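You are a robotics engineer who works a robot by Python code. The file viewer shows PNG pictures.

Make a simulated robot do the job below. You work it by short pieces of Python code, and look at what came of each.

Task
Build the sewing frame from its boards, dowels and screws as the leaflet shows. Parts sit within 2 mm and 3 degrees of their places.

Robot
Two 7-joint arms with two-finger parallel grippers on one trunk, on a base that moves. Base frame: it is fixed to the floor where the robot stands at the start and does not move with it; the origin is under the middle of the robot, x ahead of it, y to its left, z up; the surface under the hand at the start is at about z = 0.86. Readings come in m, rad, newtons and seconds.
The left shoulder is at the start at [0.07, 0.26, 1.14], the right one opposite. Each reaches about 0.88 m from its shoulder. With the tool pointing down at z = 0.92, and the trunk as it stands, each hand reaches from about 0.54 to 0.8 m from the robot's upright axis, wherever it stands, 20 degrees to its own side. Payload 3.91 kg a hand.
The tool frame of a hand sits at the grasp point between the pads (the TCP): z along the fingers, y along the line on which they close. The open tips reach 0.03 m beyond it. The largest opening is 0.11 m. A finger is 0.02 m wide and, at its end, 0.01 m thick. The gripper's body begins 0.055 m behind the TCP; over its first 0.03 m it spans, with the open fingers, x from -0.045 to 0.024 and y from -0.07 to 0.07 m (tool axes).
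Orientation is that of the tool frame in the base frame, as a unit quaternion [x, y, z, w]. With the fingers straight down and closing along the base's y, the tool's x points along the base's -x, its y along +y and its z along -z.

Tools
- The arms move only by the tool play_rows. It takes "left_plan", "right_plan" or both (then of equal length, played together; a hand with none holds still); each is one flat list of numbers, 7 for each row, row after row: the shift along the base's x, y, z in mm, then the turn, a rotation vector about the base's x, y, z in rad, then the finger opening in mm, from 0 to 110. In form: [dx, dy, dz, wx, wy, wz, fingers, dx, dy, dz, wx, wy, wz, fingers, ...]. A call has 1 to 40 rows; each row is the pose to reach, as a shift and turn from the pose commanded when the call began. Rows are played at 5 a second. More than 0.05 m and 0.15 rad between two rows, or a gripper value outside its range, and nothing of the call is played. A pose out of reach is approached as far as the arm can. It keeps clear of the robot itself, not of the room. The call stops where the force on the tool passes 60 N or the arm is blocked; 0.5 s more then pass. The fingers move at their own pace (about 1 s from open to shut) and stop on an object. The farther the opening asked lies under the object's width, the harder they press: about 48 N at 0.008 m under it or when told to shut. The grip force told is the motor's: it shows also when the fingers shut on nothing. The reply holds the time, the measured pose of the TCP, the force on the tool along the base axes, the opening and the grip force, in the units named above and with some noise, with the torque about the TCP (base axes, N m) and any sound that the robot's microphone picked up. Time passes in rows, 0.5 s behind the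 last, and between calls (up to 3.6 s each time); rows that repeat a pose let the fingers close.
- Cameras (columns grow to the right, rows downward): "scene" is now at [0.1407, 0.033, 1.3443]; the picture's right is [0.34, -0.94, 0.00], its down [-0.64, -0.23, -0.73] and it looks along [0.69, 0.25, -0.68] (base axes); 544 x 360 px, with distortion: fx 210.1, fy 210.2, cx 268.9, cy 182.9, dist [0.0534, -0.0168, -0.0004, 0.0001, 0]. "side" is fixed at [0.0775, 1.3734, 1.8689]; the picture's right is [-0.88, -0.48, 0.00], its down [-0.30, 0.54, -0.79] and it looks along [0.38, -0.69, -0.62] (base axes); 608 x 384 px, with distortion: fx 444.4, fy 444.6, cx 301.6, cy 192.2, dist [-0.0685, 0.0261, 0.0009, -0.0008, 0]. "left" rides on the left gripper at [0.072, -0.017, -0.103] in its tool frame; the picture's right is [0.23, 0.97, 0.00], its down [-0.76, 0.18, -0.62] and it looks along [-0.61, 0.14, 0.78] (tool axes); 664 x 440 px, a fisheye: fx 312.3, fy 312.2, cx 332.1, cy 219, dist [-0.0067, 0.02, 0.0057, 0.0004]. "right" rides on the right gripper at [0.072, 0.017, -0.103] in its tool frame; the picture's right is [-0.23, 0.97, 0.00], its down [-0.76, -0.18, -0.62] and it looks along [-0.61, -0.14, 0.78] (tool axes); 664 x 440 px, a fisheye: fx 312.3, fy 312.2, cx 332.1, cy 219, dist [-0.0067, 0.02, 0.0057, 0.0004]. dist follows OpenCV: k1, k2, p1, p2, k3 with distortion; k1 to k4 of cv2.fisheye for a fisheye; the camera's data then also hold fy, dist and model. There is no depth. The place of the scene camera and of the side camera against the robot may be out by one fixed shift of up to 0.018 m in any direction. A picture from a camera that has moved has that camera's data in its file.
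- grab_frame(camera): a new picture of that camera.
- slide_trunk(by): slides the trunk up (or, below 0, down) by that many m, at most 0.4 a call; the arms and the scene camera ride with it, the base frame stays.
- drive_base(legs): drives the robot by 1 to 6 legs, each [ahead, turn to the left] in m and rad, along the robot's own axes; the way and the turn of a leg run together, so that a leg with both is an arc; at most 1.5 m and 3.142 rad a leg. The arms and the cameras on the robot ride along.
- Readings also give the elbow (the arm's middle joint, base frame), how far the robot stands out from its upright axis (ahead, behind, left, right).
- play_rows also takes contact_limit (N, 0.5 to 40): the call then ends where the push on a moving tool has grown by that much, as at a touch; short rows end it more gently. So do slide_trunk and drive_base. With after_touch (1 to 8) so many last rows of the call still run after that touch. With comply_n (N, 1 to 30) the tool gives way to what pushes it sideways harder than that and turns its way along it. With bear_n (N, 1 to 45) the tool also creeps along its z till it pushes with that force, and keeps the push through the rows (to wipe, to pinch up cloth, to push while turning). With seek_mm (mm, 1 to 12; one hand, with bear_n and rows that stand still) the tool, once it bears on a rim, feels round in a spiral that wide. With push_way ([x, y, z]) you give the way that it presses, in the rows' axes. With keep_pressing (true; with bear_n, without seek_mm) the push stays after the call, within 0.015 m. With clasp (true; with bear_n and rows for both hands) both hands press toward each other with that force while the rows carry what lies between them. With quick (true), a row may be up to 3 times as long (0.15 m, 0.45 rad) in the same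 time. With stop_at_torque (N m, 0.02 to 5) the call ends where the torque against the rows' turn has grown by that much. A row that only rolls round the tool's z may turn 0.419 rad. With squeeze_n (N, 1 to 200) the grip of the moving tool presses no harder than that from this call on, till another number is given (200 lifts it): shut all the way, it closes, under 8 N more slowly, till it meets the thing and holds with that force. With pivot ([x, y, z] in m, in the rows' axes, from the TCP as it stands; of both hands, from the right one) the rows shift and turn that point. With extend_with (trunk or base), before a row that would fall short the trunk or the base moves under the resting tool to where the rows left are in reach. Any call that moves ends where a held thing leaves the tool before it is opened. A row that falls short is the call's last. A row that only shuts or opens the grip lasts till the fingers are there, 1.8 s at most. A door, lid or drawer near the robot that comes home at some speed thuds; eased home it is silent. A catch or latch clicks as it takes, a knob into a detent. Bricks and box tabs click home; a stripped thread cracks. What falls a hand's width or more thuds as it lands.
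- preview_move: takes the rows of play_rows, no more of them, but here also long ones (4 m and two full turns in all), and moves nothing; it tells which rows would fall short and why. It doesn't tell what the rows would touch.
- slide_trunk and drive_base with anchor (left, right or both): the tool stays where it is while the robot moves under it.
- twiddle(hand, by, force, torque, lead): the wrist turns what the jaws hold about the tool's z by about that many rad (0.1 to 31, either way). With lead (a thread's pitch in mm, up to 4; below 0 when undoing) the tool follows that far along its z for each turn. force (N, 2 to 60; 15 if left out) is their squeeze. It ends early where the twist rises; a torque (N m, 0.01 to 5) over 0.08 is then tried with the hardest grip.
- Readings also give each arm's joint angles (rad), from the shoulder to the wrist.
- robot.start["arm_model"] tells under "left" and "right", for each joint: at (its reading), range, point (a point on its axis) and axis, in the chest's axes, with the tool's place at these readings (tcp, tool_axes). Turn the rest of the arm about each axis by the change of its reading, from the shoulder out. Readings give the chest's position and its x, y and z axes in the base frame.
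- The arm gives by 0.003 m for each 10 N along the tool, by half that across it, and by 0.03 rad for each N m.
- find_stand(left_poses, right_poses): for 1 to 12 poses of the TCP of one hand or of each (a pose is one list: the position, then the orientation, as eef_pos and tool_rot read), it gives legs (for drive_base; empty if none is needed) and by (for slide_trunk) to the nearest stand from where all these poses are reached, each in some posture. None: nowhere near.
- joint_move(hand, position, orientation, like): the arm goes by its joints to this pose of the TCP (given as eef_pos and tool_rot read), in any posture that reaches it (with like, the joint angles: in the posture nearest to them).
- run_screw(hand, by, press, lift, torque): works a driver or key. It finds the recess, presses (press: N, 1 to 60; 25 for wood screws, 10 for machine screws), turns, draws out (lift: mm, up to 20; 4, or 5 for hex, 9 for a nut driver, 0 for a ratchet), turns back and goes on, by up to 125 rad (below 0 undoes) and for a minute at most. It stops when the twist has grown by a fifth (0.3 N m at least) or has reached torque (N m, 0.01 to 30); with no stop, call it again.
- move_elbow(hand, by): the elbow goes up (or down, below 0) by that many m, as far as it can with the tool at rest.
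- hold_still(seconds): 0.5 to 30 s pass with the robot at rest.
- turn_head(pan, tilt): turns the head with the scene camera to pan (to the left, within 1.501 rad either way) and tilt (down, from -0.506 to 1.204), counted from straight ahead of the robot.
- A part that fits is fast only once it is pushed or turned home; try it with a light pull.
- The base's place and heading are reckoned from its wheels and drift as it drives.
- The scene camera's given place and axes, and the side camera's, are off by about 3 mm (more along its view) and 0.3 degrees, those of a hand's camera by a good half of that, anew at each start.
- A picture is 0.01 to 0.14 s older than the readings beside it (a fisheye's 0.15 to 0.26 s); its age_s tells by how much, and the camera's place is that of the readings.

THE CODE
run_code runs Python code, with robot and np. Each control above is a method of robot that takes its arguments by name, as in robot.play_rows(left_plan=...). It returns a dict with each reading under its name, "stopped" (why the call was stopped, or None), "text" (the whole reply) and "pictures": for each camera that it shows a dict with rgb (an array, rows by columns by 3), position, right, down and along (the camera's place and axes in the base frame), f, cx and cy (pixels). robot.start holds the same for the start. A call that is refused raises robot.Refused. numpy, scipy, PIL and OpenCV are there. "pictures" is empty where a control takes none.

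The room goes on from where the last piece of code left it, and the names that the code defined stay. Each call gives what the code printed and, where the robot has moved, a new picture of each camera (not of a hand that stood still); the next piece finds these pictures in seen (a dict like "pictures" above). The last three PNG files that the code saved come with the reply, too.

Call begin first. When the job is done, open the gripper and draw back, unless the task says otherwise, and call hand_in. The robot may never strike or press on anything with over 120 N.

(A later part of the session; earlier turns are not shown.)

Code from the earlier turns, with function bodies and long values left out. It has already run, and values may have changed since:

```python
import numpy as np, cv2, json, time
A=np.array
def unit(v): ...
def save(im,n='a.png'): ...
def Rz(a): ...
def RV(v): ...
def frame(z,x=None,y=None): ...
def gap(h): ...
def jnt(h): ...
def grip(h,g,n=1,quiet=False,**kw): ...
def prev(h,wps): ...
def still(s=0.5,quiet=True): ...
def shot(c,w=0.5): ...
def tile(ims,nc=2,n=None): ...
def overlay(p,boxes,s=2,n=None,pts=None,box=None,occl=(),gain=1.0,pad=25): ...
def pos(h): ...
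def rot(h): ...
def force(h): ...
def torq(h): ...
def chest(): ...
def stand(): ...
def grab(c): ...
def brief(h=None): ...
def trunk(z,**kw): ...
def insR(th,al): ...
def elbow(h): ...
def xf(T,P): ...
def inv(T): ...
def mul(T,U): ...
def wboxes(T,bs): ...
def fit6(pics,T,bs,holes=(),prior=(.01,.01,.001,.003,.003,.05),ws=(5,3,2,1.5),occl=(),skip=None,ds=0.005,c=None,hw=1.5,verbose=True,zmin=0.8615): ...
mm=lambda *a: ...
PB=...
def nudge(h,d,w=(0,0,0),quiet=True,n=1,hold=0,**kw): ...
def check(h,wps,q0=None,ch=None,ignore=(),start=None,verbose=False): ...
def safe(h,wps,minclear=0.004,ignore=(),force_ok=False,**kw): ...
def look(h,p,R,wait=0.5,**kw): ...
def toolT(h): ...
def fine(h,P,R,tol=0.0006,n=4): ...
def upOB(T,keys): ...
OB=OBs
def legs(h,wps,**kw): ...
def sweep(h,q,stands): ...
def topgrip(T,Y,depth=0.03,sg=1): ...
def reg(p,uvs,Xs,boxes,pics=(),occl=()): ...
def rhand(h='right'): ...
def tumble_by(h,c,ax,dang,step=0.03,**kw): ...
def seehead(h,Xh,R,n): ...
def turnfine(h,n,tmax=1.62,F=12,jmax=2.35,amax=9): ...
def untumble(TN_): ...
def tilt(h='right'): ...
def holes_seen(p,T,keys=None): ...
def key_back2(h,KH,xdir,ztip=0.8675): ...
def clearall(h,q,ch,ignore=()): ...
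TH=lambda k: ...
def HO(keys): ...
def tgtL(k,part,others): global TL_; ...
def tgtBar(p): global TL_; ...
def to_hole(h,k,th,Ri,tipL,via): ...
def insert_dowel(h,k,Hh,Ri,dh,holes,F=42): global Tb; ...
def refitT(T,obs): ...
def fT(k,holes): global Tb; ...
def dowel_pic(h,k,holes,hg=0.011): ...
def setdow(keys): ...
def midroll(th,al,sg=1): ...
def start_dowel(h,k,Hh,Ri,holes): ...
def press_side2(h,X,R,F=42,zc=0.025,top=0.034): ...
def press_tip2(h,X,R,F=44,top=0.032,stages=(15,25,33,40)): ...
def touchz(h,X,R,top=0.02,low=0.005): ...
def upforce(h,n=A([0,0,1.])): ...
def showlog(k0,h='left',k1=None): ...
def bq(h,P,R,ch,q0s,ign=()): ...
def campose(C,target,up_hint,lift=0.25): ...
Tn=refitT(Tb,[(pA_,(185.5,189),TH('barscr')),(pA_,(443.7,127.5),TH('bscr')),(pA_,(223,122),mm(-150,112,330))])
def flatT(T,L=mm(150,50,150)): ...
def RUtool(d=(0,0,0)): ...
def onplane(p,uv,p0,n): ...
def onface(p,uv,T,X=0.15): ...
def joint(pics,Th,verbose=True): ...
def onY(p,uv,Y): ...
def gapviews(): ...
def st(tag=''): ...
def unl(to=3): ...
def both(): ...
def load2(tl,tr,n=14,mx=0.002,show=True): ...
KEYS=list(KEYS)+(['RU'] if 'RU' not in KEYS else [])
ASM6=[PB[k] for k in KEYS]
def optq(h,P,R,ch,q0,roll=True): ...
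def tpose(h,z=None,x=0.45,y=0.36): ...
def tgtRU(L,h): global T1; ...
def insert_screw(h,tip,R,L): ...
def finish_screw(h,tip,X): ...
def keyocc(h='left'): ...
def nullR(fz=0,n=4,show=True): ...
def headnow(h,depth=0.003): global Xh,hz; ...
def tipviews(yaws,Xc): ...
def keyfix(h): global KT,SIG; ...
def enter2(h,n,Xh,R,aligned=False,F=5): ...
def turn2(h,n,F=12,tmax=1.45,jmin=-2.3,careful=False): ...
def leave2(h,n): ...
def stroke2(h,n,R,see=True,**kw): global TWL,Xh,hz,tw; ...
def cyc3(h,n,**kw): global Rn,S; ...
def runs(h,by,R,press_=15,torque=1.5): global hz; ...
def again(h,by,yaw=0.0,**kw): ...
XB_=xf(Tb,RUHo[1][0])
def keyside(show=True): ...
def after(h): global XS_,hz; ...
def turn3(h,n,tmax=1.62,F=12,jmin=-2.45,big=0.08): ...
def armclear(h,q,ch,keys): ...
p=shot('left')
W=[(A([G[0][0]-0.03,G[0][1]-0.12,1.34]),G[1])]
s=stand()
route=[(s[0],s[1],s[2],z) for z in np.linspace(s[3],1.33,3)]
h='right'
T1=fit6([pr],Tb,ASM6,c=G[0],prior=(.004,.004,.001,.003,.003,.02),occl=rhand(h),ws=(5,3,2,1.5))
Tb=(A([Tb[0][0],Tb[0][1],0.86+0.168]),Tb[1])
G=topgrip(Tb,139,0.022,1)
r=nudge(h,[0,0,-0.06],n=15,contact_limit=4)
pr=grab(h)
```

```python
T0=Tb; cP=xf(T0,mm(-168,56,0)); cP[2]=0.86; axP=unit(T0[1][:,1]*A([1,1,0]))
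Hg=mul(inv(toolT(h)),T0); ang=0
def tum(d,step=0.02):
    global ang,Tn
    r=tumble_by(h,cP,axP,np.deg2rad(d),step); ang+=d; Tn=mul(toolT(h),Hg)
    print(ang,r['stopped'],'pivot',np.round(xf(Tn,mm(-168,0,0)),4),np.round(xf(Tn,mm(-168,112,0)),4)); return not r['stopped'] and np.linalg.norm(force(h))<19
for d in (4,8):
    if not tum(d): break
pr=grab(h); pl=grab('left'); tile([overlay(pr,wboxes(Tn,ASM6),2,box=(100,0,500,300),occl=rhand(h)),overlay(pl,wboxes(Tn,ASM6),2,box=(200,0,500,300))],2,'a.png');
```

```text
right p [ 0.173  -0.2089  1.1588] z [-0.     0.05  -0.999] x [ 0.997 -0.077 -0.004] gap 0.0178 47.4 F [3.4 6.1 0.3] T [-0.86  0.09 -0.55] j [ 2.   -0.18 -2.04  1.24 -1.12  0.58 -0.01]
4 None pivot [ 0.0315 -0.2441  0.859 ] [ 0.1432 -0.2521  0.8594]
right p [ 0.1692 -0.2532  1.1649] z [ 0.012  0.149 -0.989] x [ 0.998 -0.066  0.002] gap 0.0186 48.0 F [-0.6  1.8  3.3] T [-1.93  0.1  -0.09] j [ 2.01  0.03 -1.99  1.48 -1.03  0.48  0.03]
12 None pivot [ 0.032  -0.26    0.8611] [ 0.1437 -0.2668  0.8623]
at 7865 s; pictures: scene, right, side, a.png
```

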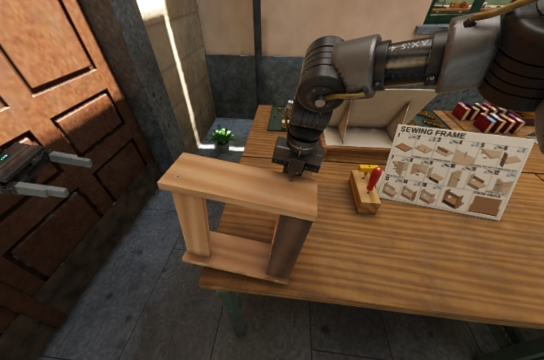

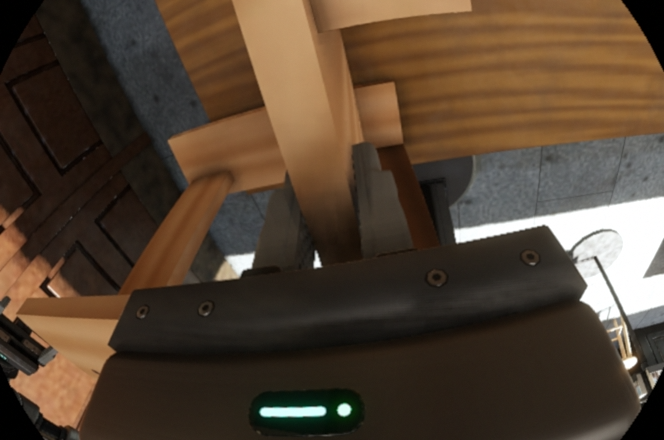

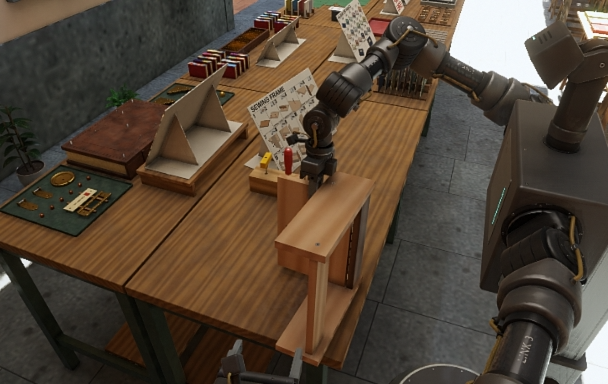

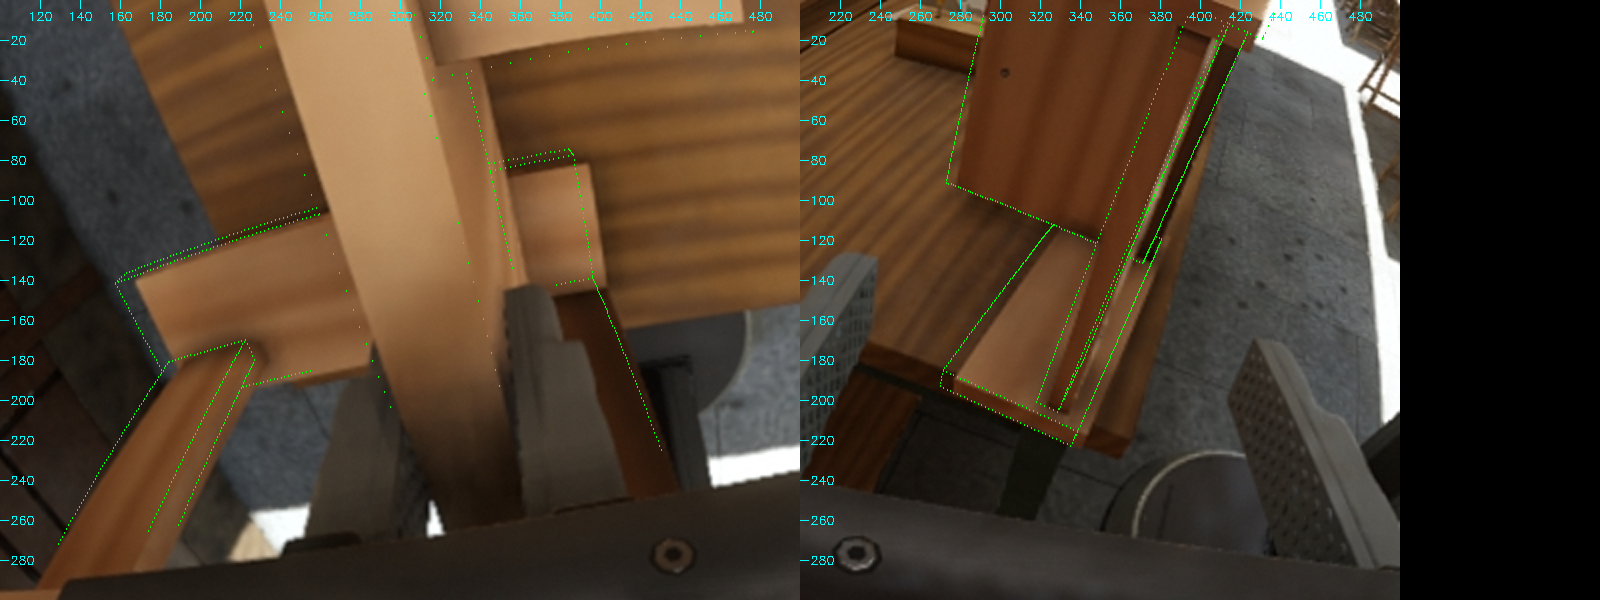

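```python
def refitH(show=False):
    global Hg,Tn,cP,axP
    pr=shot(h); Tn0=mul(toolT(h),Hg)
    Tn=fit6([pr],Tn0,ASM6,c=pos(h),prior=(.002,.002,.002,.03,.03,.03),occl=rhand(h),ws=(12,8,5,3,2),zmin=None)
    Hg=mul(inv(toolT(h)),Tn); a,b=xf(Tn,mm(-168,0,0)),xf(Tn,mm(-168,112,0)); cP=(a+b)/2; cP[2]=0.86; axP=unit((b-a)*A([1,1,0]))
    tl=np.rad2deg(np.arccos(np.clip(Tn[1][2,0],-1,1))); print('pivot',np.round(a,4),np.round(b,4),'tilt %.1f'%tl,'yaw %.1f'%np.rad2deg(np.arctan2(axP[1],axP[0])))
    if show: save(overlay(pr,wboxes(Tn,ASM6),2,box=(100,0,560,300),occl=rhand(h)),'a.png')
    return tl
tl=refitH(True)
r=tumble_by(h,cP,axP,np.deg2rad(8),0.015); still(0.5)
def relieve(n=3,k=0.6):
    for i in range(n):
        still(0.5); t=A(torq(h)); ta=t@axP
        if abs(ta)<0.45: break
        nudge(h,[0,0,0],axP*np.clip(ta*0.03*k,-0.025,0.025),n=4); still(0.5); print('  relieve',np.round(force(h),1),np.round(torq(h),2),gap(h))
relieve(2); tl=refitH()
```

```text
fit n [398] med 0.17 in 0.96 d [ 2.6 -0.6 -4.1] [-1.56  2.01 -0.05]
pivot [ 0.0225 -0.2678  0.8622] [ 0.1343 -0.2748  0.8595] tilt 7.3 yaw -3.6
right p [ 0.1668 -0.2963  1.1648] z [ 0.014  0.287 -0.958] x [ 0.998 -0.057 -0.003] gap 0.0184 47.5 F [-0.8 -1.4  3.1] T [-1.97 -0.01  0.03] j [ 1.98  0.24 -1.95  1.65 -0.95  0.39  0.01]
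  relieve [-1.   0.1  2.8] [-1.72  0.   -0.01] 0.0179
  relieve [-0.8  2.2  2.9] [-1.22 -0.08 -0.04] 0.0178
fit n [399] med 0.16 in 0.95 d [-0.5 -0.1 -0.2] [ 1.35 -0.13  0.1 ]
pivot [ 0.0221 -0.2684  0.8629] [ 0.1339 -0.2746  0.8601] tilt 15.1 yaw -3.1
at 7873 s; pictures: scene, right, side, a.png
```

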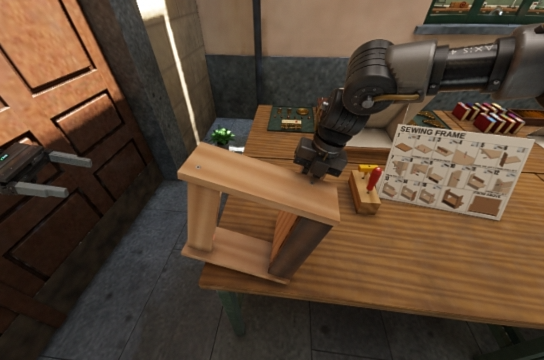

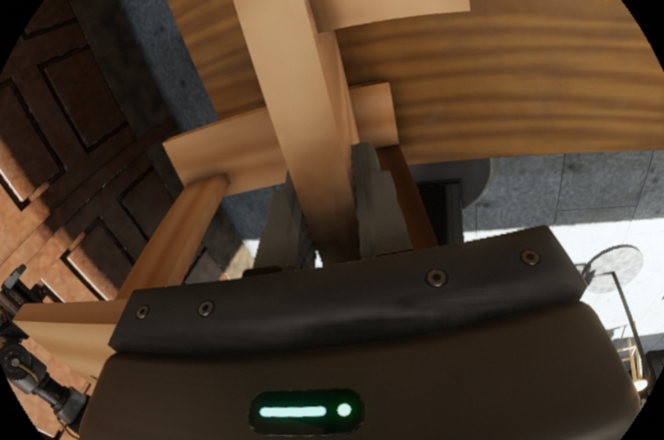

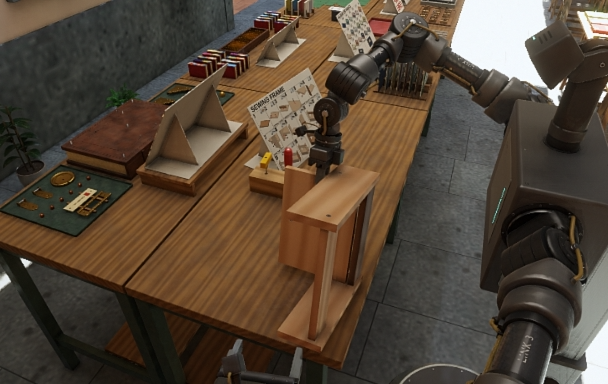

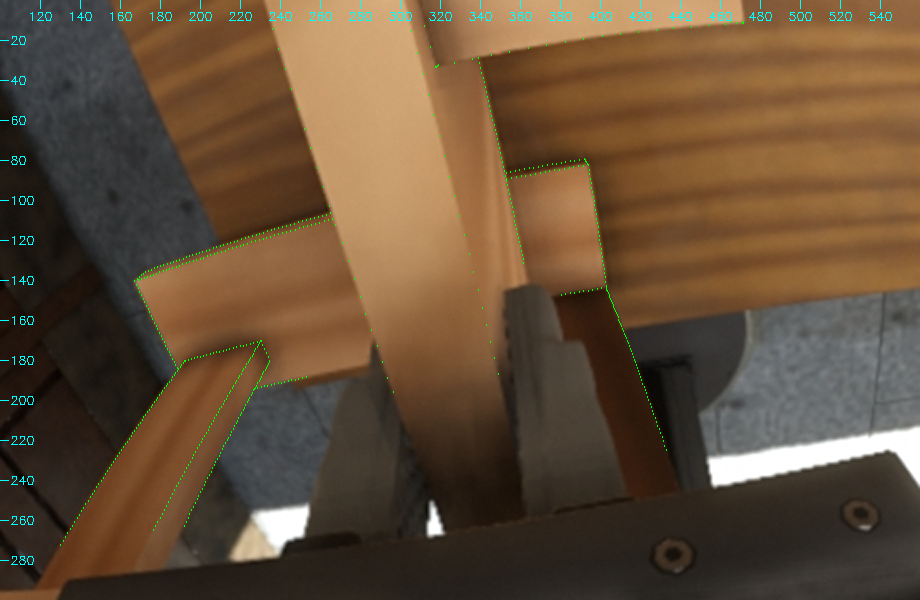

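```python
r=tumble_by(h,cP,axP,np.deg2rad(9),0.015); relieve(2)
r=tumble_by(h,cP,axP,np.deg2rad(9),0.015); relieve(3); tl=refitH()
b=xf(Tn,mm(-168,112,0)); a=xf(Tn,mm(-168,0,0)); b[2]=0.86
yw=np.arctan2(axP[1],axP[0]); r=tumble_by(h,b,A([0,0,1.]),-yw+np.deg2rad(0.5),0.008); tl=refitH(True)
```

```text
right p [ 0.1637 -0.3435  1.1593] z [ 0.024  0.412 -0.911] x [ 0.998 -0.059 -0.001] gap 0.0177 48.1 F [-0.8 -1.1  3. ] T [-1.05 -0.11  0.05] j [ 1.93  0.45 -1.93  1.76 -0.87  0.34 -0.07]
  relieve [-1.   0.8  3.6] [-0.62 -0.06  0.08] 0.0177
  relieve [-0.8  1.4  3.2] [-0.4  -0.04  0.05] 0.0177
right p [ 0.1608 -0.3903  1.1436] z [ 0.028  0.548 -0.836] x [ 0.998 -0.058 -0.004] gap 0.0177 47.7 F [-1.1 -0.4  2.6] T [-0.05 -0.14  0.14] j [ 1.87  0.64 -1.94  1.83 -0.75  0.34 -0.18]
fit n [417] med 0.18 in 0.94 d [ 0.1  0.7 -0.3] [ 0.35 -0.04  0.16]
pivot [ 0.0226 -0.2696  0.8611] [ 0.1345 -0.2744  0.8589] tilt 33.4 yaw -2.5
right p [ 0.1671 -0.3886  1.1426] z [ 0.001  0.55  -0.835] x [ 1.    -0.006 -0.003] gap 0.0177 48.7 F [-0.9 -0.5  2.4] T [-0.03 -0.23  0.07] j [ 1.87  0.62 -1.95  1.78 -0.75  0.39 -0.24]
fit n [422] med 0.18 in 0.96 d [ 0.5 -0.5  0.6] [-0.01  0.03 -0.09]
pivot [ 0.0233 -0.2749  0.8611] [ 0.1353 -0.2741  0.8587] tilt 33.5 yaw 0.5
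at 7886 s; pictures: scene, right, side, a.png
```

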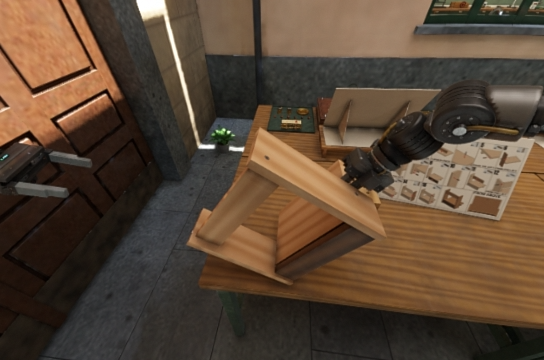

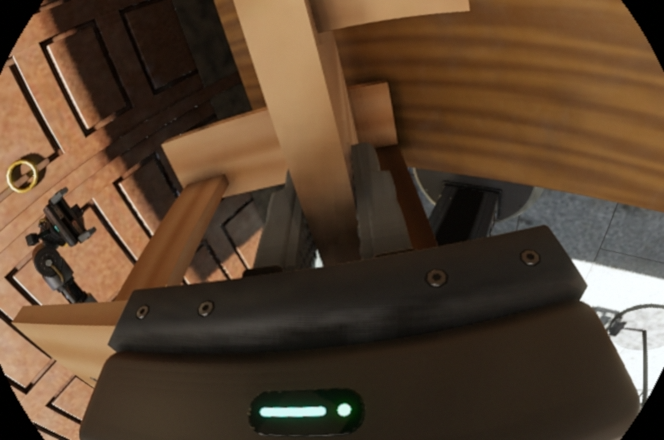

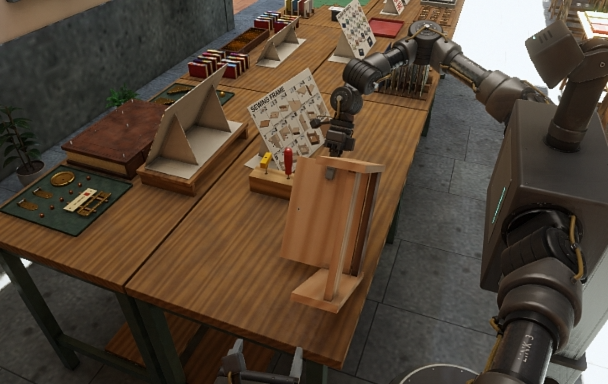

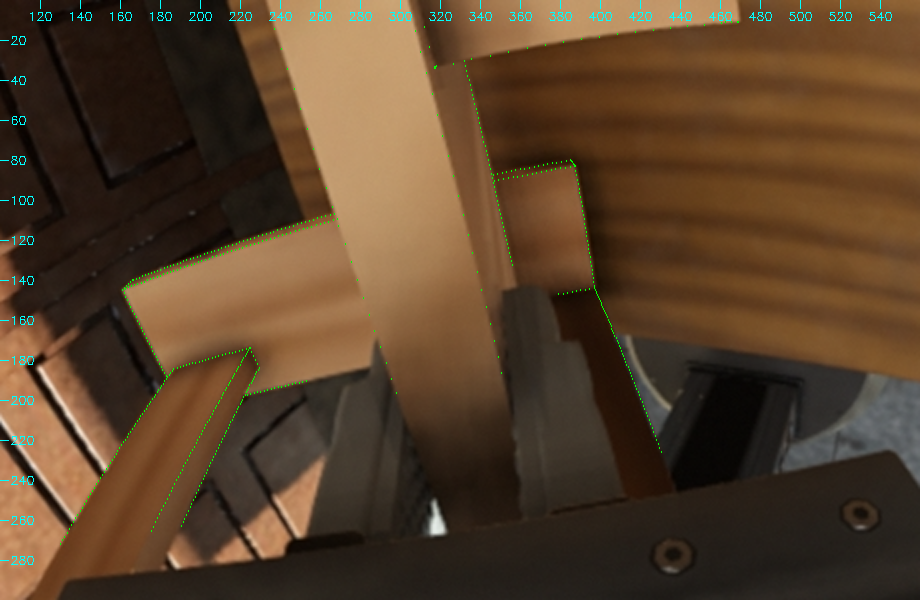

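```python
b=xf(Tn,mm(-168,112,0)); r=tumble_by(h,b,A([0,1.,0]),np.deg2rad(-1.1),0.005); tl=refitH()
for d in (12,12,12):
    r=tumble_by(h,cP,axP,np.deg2rad(d),0.02); still(0.5); Tn=mul(toolT(h),Hg); upOB(Tn,KEYS)
    print('   ',np.round(xf(Tn,mm(-168,0,0)),4),np.round(xf(Tn,mm(-168,112,0)),4),armclear(h,A(jnt(h)),chest(),['RU','bar','table']))
    if r['stopped'] or np.linalg.norm(force(h))>19 or np.abs(torq(h)).max()>1.2: break
tl=refitH(True)
```

```text
right p [ 0.1618 -0.3887  1.1437] z [ 0.016  0.548 -0.837] x [ 1.    -0.004  0.016] gap 0.0177 47.4 F [-0.5 -0.3  3.3] T [ 0.01 -0.03  0.09] j [ 1.87  0.63 -1.94  1.82 -0.75  0.36 -0.24]
fit n [419] med 0.19 in 0.95 d [-0.6  0.5 -0. ] [ 0.07 -0.06 -0.02]
pivot [ 0.0221 -0.276   0.8591] [ 0.1341 -0.2744  0.859 ] tilt 33.4 yaw 0.8
right p [ 0.1617 -0.4463  1.1138] z [ 0.013  0.712 -0.702] x [ 1.    -0.007  0.011] gap 0.0177 48.3 F [-0.2 -3.2 -0.1] T [ 0.09 -0.06  0.27] j [ 1.73  0.84 -1.94  1.78 -0.6   0.46 -0.44]
    [ 0.021  -0.2758  0.8601] [ 0.133  -0.2744  0.8598] {'upper': 0.266, 'elbow': 0.272, 'forearm': 0.101, 'wrist': 0.052, 'body': 0.018, 'camera': 0.107}
right p [ 0.164  -0.4974  1.0698] z [ 0.012  0.847 -0.532] x [ 1.    -0.009  0.009] gap 0.0177 48.1 F [ 0.8 -5.1 -2.8] T [ 0.3  -0.31  0.1 ] j [ 1.55  0.95 -1.95  1.65 -0.4   0.67 -0.6 ]
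    [ 0.0229 -0.2766  0.8589] [ 0.1349 -0.2748  0.8589] {'upper': 0.251, 'elbow': 0.26, 'forearm': 0.102, 'wrist': 0.053, 'body': 0.019, 'camera': 0.106}
right p [ 0.1645 -0.536   1.0167] z [ 0.009  0.942 -0.336] x [ 1.    -0.009  0.003] gap 0.0177 48.1 F [-0.  -4.6 -6. ] T [ 0.58 -0.32  0.03] j [ 1.3   0.96 -1.88  1.41 -0.18  0.94 -0.67]
    [ 0.0227 -0.2748  0.8593] [ 0.1347 -0.2731  0.8591] {'upper': 0.212, 'elbow': 0.217, 'forearm': 0.102, 'wrist': 0.053, 'body': 0.02, 'camera': 0.106}
fit n [385] med 0.19 in 0.93 d [0.3 0.  0.2] [ 0.11 -0.    0.11]
pivot [ 0.0225 -0.2747  0.8599] [ 0.1345 -0.2728  0.8598] tilt 70.7 yaw 1.0
at 7898 s; pictures: scene, right, side, a.png
```

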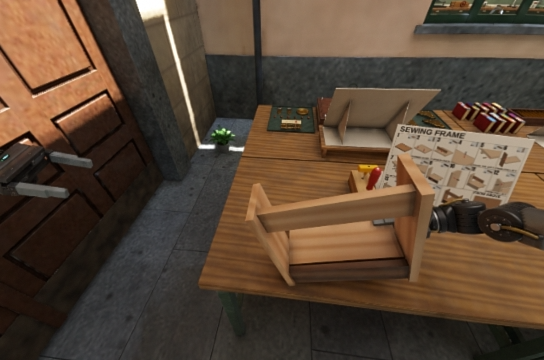

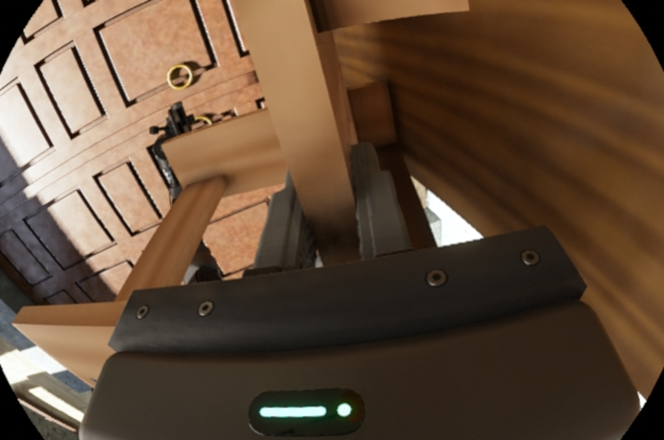

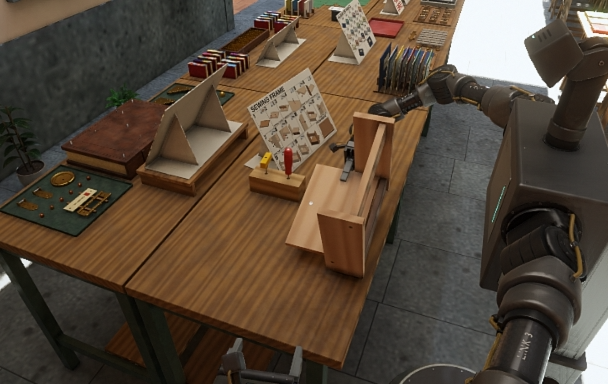

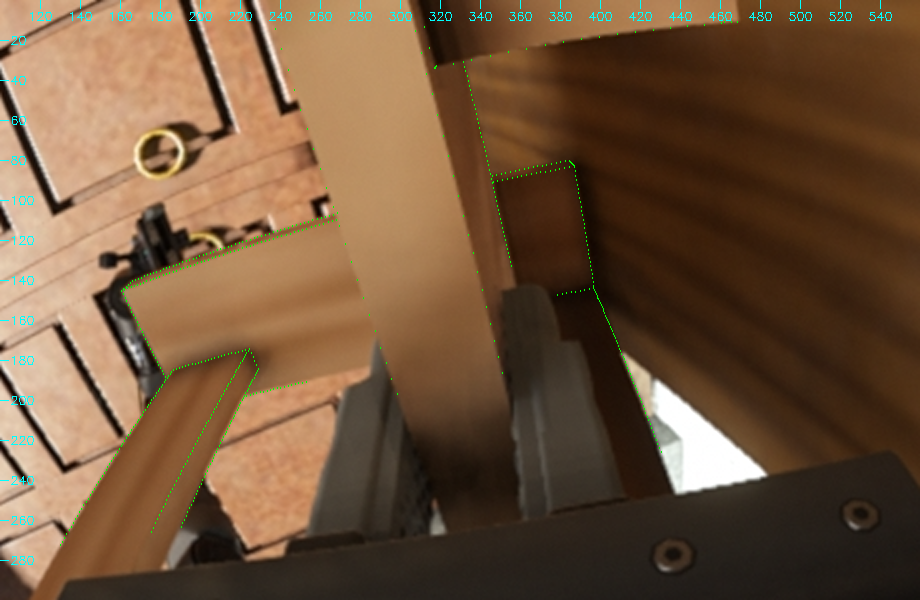

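```python
def tiltnow():
    global Tn
    Tn=mul(toolT(h),Hg); upOB(Tn,KEYS); return np.rad2deg(np.arccos(np.clip(Tn[1][2,0],-1,1)))
for tgt in (79,83.5,85.8):
    d=tgt-tiltnow(); r=tumble_by(h,cP,axP,np.deg2rad(d),0.015); still(0.5)
    print('   tilt %.1f'%tiltnow(),np.round(xf(Tn,mm(168,0,0)),4),np.round(xf(Tn,mm(130,220,0)),4),np.round(xf(Tn,mm(-130,220,0)),4),armclear(h,A(jnt(h)),chest(),['table']),armclear(h,A(jnt(h)),chest(),['RU','bar']))
    if r['stopped'] or np.linalg.norm(force(h))>19: break
print(elbow(h))
```

```text
right p [ 0.1646 -0.5567  0.9769] z [ 0.011  0.981 -0.196] x [ 1.    -0.012 -0.002] gap 0.0177 48.3 F [ 1.4 -6.  -7.4] T [ 0.64 -0.28  0.12] j [ 1.09  0.9  -1.77  1.18 -0.05  1.16 -0.67]
   tilt 79.0 [ 0.0277 -0.6048  0.9242] [ 0.2471 -0.5643  0.9162] [ 0.2433 -0.3091  0.8668] {'upper': 0.284, 'elbow': 0.246, 'forearm': 0.099, 'wrist': 0.093, 'body': 0.058, 'camera': 0.093} {'upper': 0.174, 'elbow': 0.169, 'forearm': 0.102, 'wrist': 0.053, 'body': 0.02, 'camera': 0.106}
right p [ 0.1646 -0.565   0.9552] z [ 0.011  0.993 -0.117] x [ 1.    -0.012 -0.006] gap 0.0177 48.0 F [ 0.1 -3.6 -8.9] T [ 0.69 -0.28  0.06] j [ 0.97  0.85 -1.69  1.04  0.    1.29 -0.67]
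   tilt 83.6 [ 0.0275 -0.6088  0.8991] [ 0.2469 -0.5679  0.8938] [ 0.2431 -0.3096  0.8648] {'upper': 0.254, 'elbow': 0.214, 'forearm': 0.062, 'wrist': 0.06, 'body': 0.031, 'camera': 0.061} {'upper': 0.149, 'elbow': 0.137, 'forearm': 0.101, 'wrist': 0.052, 'body': 0.019, 'camera': 0.104}
right p [ 0.1638 -0.5679  0.9425] z [ 0.01   0.997 -0.079] x [ 1.    -0.01  -0.006] gap 0.0177 47.6 F [ 0.8 -5.  -9.4] T [ 0.69 -0.33  0.1 ] j [ 0.92  0.8  -1.64  0.94  0.02  1.36 -0.67]
   tilt 85.8 [ 0.0268 -0.6096  0.8848] [ 0.2461 -0.5683  0.8811] [ 0.242 -0.309  0.862] {'upper': 0.237, 'elbow': 0.197, 'forearm': 0.043, 'wrist': 0.044, 'body': 0.018, 'camera': 0.046} {'upper': 0.132, 'elbow': 0.119, 'forearm': 0.101, 'wrist': 0.052, 'body': 0.018, 'camera': 0.106}
[-0.0777 -0.7705  1.161 ]
at 7905 s; pictures: scene, right, side
```

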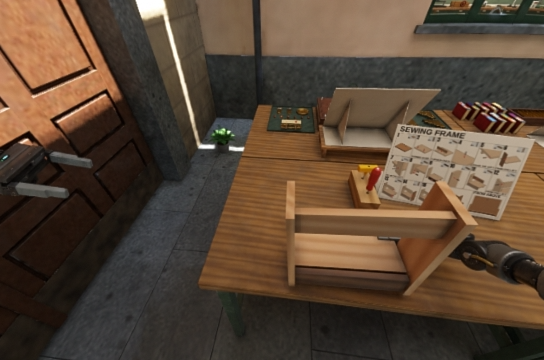

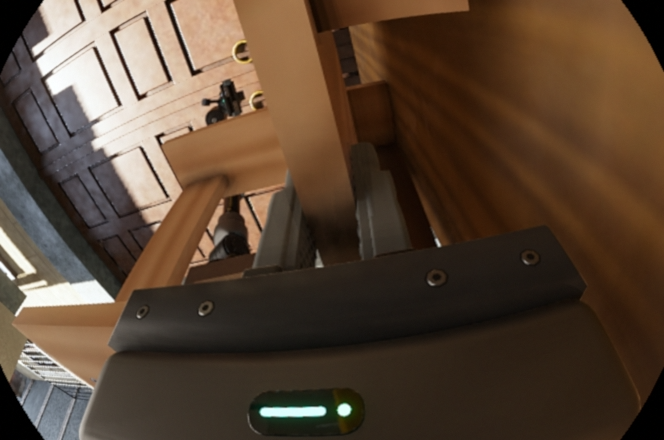

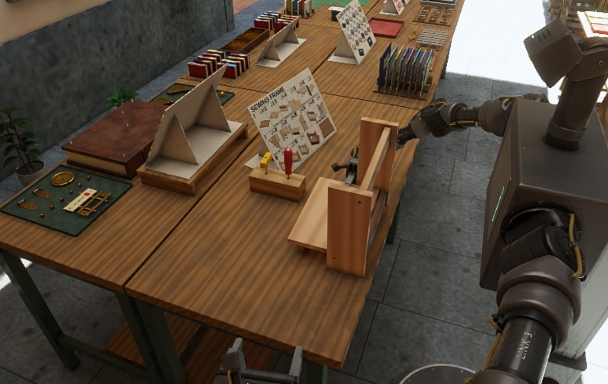

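```python
r=tumble_by(h,cP,axP,np.deg2rad(0.8),0.007); nudge(h,[0,-0.0015,0],n=3); still(0.5); print(tiltnow(),np.round(force(h),1),armclear(h,A(jnt(h)),chest(),['table']))
for g_ in [15,18,21,24,28,32,36,40,44,48,52,56,60,64,68,72]:
    r=grip(h,g_,1,quiet=True); print(g_,round(gap(h)*1000,1),np.round(force(h),1),np.round(torq(h),2),r['stopped'],[l for l in r['text'].split('\n') if 'ound' in l or 'thud' in l])
    if r['stopped'] and 'left' not in r['stopped']: break
    if g_>40 and abs(force(h)[2])<1.2: break
```

```text
right p [ 0.1642 -0.5682  0.9385] z [ 0.011  0.998 -0.066] x [ 1.    -0.012 -0.007] gap 0.0177 47.5 F [ 0.8 -4.5 -9.3] T [ 0.82 -0.33  0.03] j [ 0.91  0.79 -1.62  0.9   0.02  1.39 -0.67]
86.52111400716457 [ 0.3 -2.6 -9.8] {'upper': 0.232, 'elbow': 0.191, 'forearm': 0.037, 'wrist': 0.039, 'body': 0.013, 'camera': 0.041}
15 17.8 [  0.   -1.1 -12. ] [ 0.21 -0.06  0.05] None []
18 18.9 [  0.7  -1.6 -12.1] [ 0.23 -0.03 -0.03] None []
21 21.8 [  0.4  -1.6 -12.3] [ 0.17 -0.05  0.  ] None []
24 25.7 [  0.8  -2.3 -11.9] [ 0.18 -0.01  0.  ] None []
28 29.4 [  0.5  -1.7 -12.3] [ 0.19 -0.01  0.03] None []
32 33.2 [  0.8  -2.  -12.5] [ 0.17 -0.02  0.04] None []
36 36.4 [ 1.4 -1.1 -5.8] [ 0.04 -0.04  0.01] None []
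40 40.7 [-0.   0.1 -0.4] [ 0.04 -0.03  0.01] None []
44 44.3 [-0.   0.1 -0.3] [-0.01 -0.02 -0.02] None []
at 7917 s; pictures: scene, right, side
```

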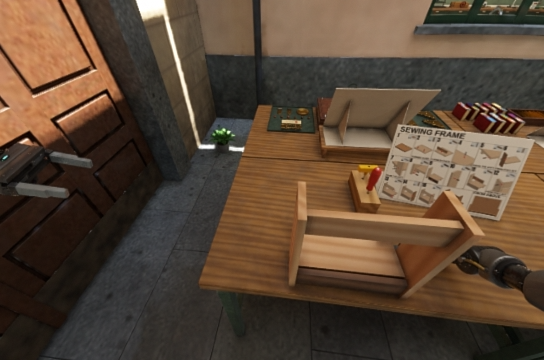

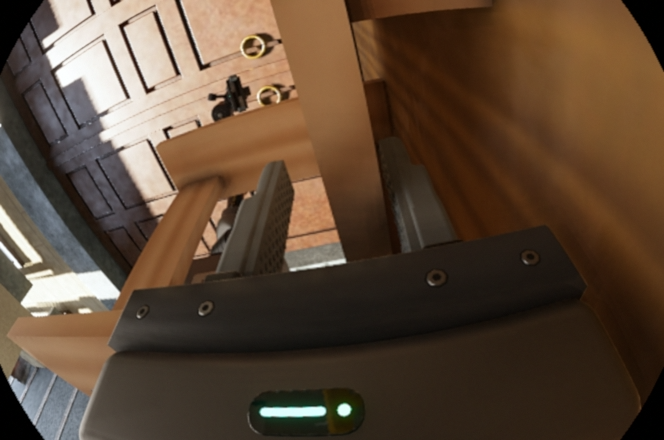

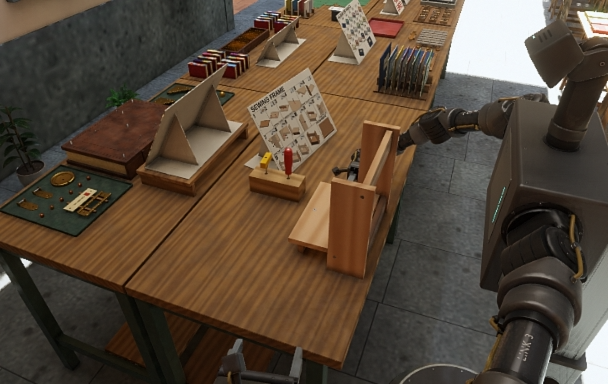

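```python
grip(h,60,2,quiet=True); grip(h,84,2,quiet=True); nudge(h,[0,0,0.006],n=2)
c=(xf(Tn,mm(-168,0,0))+xf(Tn,mm(-168,112,0)))/2; c[2]=0.86; yw=np.arctan2(axP[1],axP[0]); Rn_=Rz(yw)@A([[0,1.,0],[-1,0,0],[0,0,1]]); TN=(c-Rn_@mm(-168,56,0),Rn_); upOB(TN,KEYS); print(TN)
brief(h); P,R=pos(h),rot(h)
r=nudge(h,-R[:,2]*0.10,n=14,contact_limit=4); print(r['stopped']); assert not r['stopped']
W=[(pos(h)+A([0,-0.02,0.06]),RV(axP*-0.25)@R)]; print(check(h,W)); legs(h,W); brief(h)
pr=shot(h); TN=fit6([pr],TN,ASM6,c=xf(TN,mm(150,100,60)),prior=(.006,.006,.002,.005,.005,.03),occl=rhand(h),ws=(8,5,3,2,1.5)); upOB(TN,KEYS); print(TN)
save(overlay(pr,wboxes(TN,ASM6),2,box=(0,0,664,300),occl=rhand(h)),'a.png')
```

```text
(array([ 0.0252, -0.4417,  0.86  ]), array([[ 0.0169,  0.9999,  0.    ],
       [-0.9999,  0.0169,  0.    ],
       [ 0.    ,  0.    ,  1.    ]]))
right p [ 0.1649 -0.5653  0.9483] z [ 0.004  0.996 -0.085] x [ 1.    -0.005 -0.01 ] gap 0.0846 0.1 F [-0.3 -0.1  0.1] T [0.01 0.04 0.01] j [ 0.94  0.81 -1.65  0.96  0.02  1.36 -0.66]
None
{'clear': 0.058, 'part': 'body', 'what': 'table', 'err': 0.0, 'elbow': 1.192, 'q': array([ 1.32,  1.  , -2.06,  1.  ,  0.04,  1.4 , -0.6 ]), 'tight': []}
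right p [ 0.1631 -0.6868  1.0173] z [ 0.008  0.945 -0.326] x [ 1.    -0.011 -0.008] gap 0.0846 0.1 F [-0.2  0.3  0. ] T [ 0.    0.03 -0.01] j [ 1.32  1.   -2.06  1.    0.03  1.4  -0.6 ]
fit n [356] med 0.41 in 0.74 d [ 5.7 -2.5  1.1] [0.12 0.08 0.84]
(array([ 0.0287, -0.4455,  0.8616]), array([[ 0.0316,  0.9995,  0.0014],
       [-0.9995,  0.0316, -0.0022],
       [-0.0022, -0.0014,  1.    ]]))
at 7926 s; pictures: scene, right, side, a.png
```

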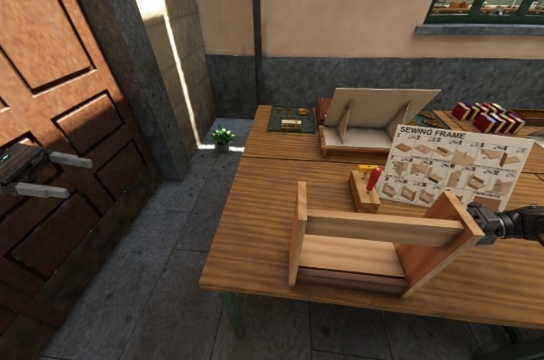

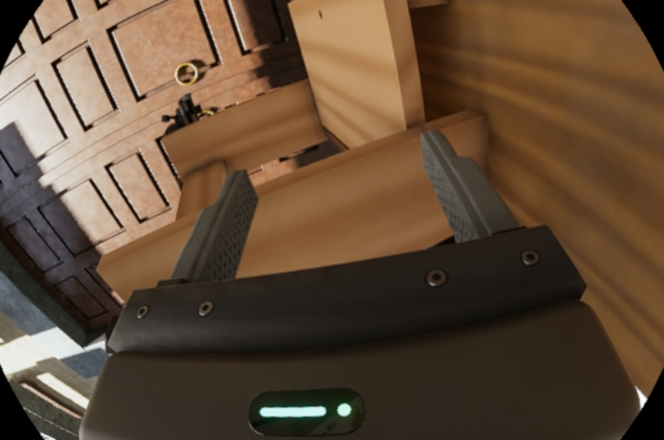

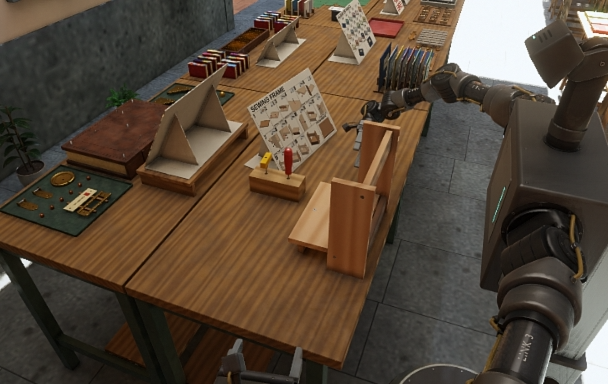

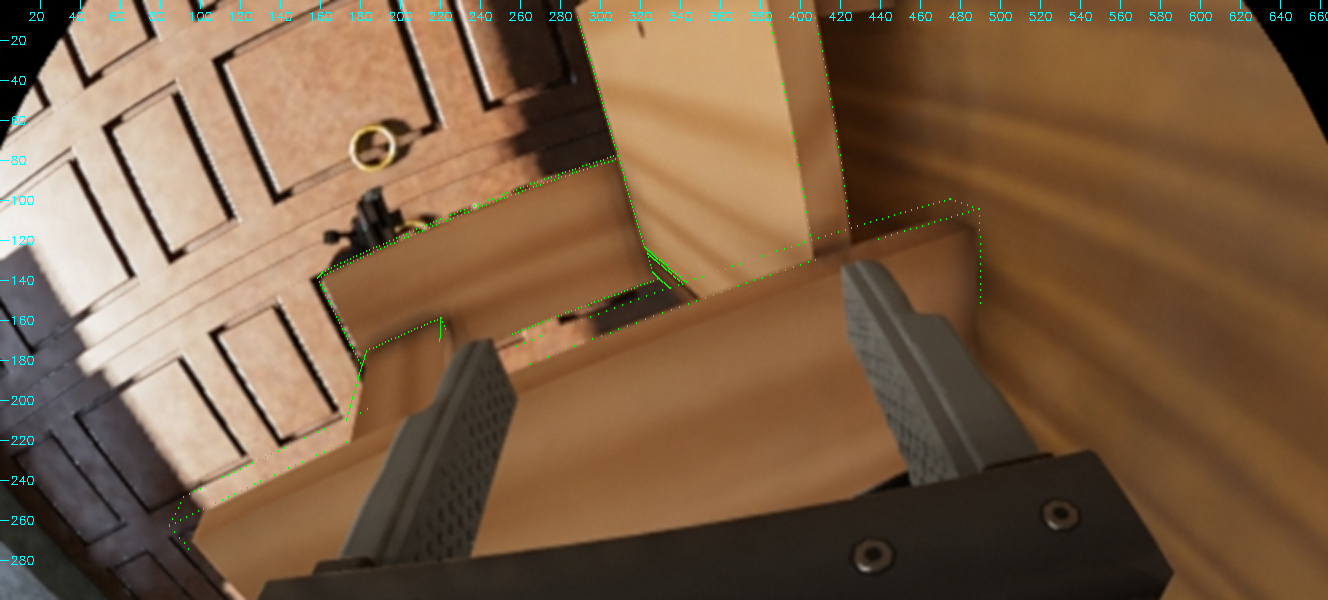

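```python
TN=(c-Rn_@mm(-168,56,0),Rn_); upOB(TN,KEYS)
def camposeH(hh,C,target,up_hint,lift=0.3):
    sg=1 if hh=='left' else -1
    cp=A([0.072,-0.017*sg,-0.103]); ca=unit([-0.61,0.14*sg,0.78]); cd=unit([-0.76,0.18*sg,-0.62])
    v=unit(A(target)-A(C)); vt=unit(ca*np.cos(lift)-cd*np.sin(lift)); R=frame(v,x=up_hint)@frame(vt,x=-cd).T
    return A(C)-R@cp,R
tg=xf(TN,mm(0,90,140))
V1=camposeH('right',xf(TN,mm(430,190,400)),tg,[1,0,0.3],0.2); V3=camposeH('left',xf(TN,mm(-430,200,400)),tg,[1,0,0.3],0.2)
W1=[(pos('right')+A([0,-0.04,0.10]),RV(axP*-0.6)@R),V1]; print(np.round(V1[0],2),check('right',W1),prev('right',W1)[:50])
W3=[(A([0.10,0.12,1.25]),V3[1]),V3]; print(np.round(V3[0],2),check('left',W3),prev('left',W3)[:50])
```

```text
[ 0.18 -0.77  1.19] {'clear': 0.109, 'part': 'body', 'what': 'RU', 'err': 0.0, 'elbow': 1.291, 'q': array([ 1.97,  1.21, -2.36,  1.17, -0.2 ,  1.32, -1.06]), 'tight': [(3, 0.01)]} every row is in reach
[ 0.18 -0.11  1.19] {'clear': 0.191, 'part': 'body', 'what': 'LU', 'err': 0.0, 'elbow': 1.349, 'q': array([ 1.68,  0.93, -1.86,  1.91, -0.21,  0.3 , -0.75]), 'tight': []} every row is in reach
at 7926 s; pictures: scene, side
```

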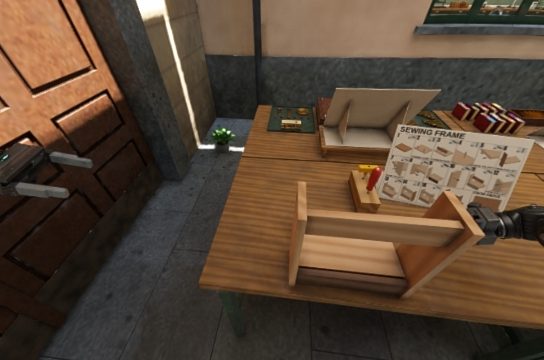

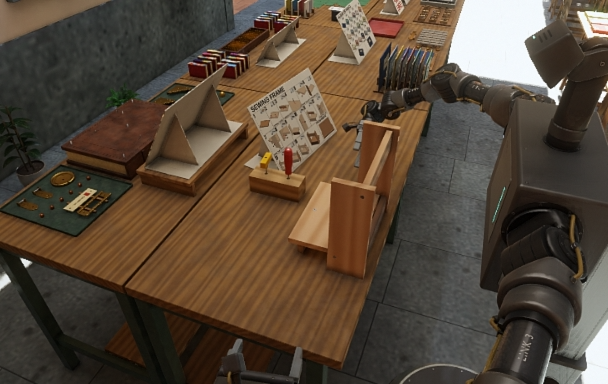

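```python
legs('right',W1,g=110); legs('left',W3,g=110)
v1=shot('right'); v3=grab('left'); oc=rhand('left')+rhand('right')
TN=fit6([v1,v3],TN,ASM6,c=tg,prior=(.006,.006,.001,.003,.003,.03),occl=oc,ws=(6,4,3,2,1.5)); upOB(TN,KEYS); print(TN)
tile([overlay(v1,wboxes(TN,ASM6),2,box=(130,0,560,290),occl=oc),overlay(v3,wboxes(TN,ASM6),2,box=(100,0,530,290),occl=oc)],2,'a.png');
```

```text
fit n [455, 479] med 0.24 in 0.83 d [-2.   1.3  0.7] [ 0.07 -0.2  -0.51]
(array([ 0.0238, -0.4393,  0.8603]), array([[ 0.008 ,  1.    , -0.0036],
       [-1.    ,  0.008 , -0.0012],
       [-0.0012,  0.0036,  1.    ]]))
at 7935 s; pictures: scene, right, left, side, a.png
```

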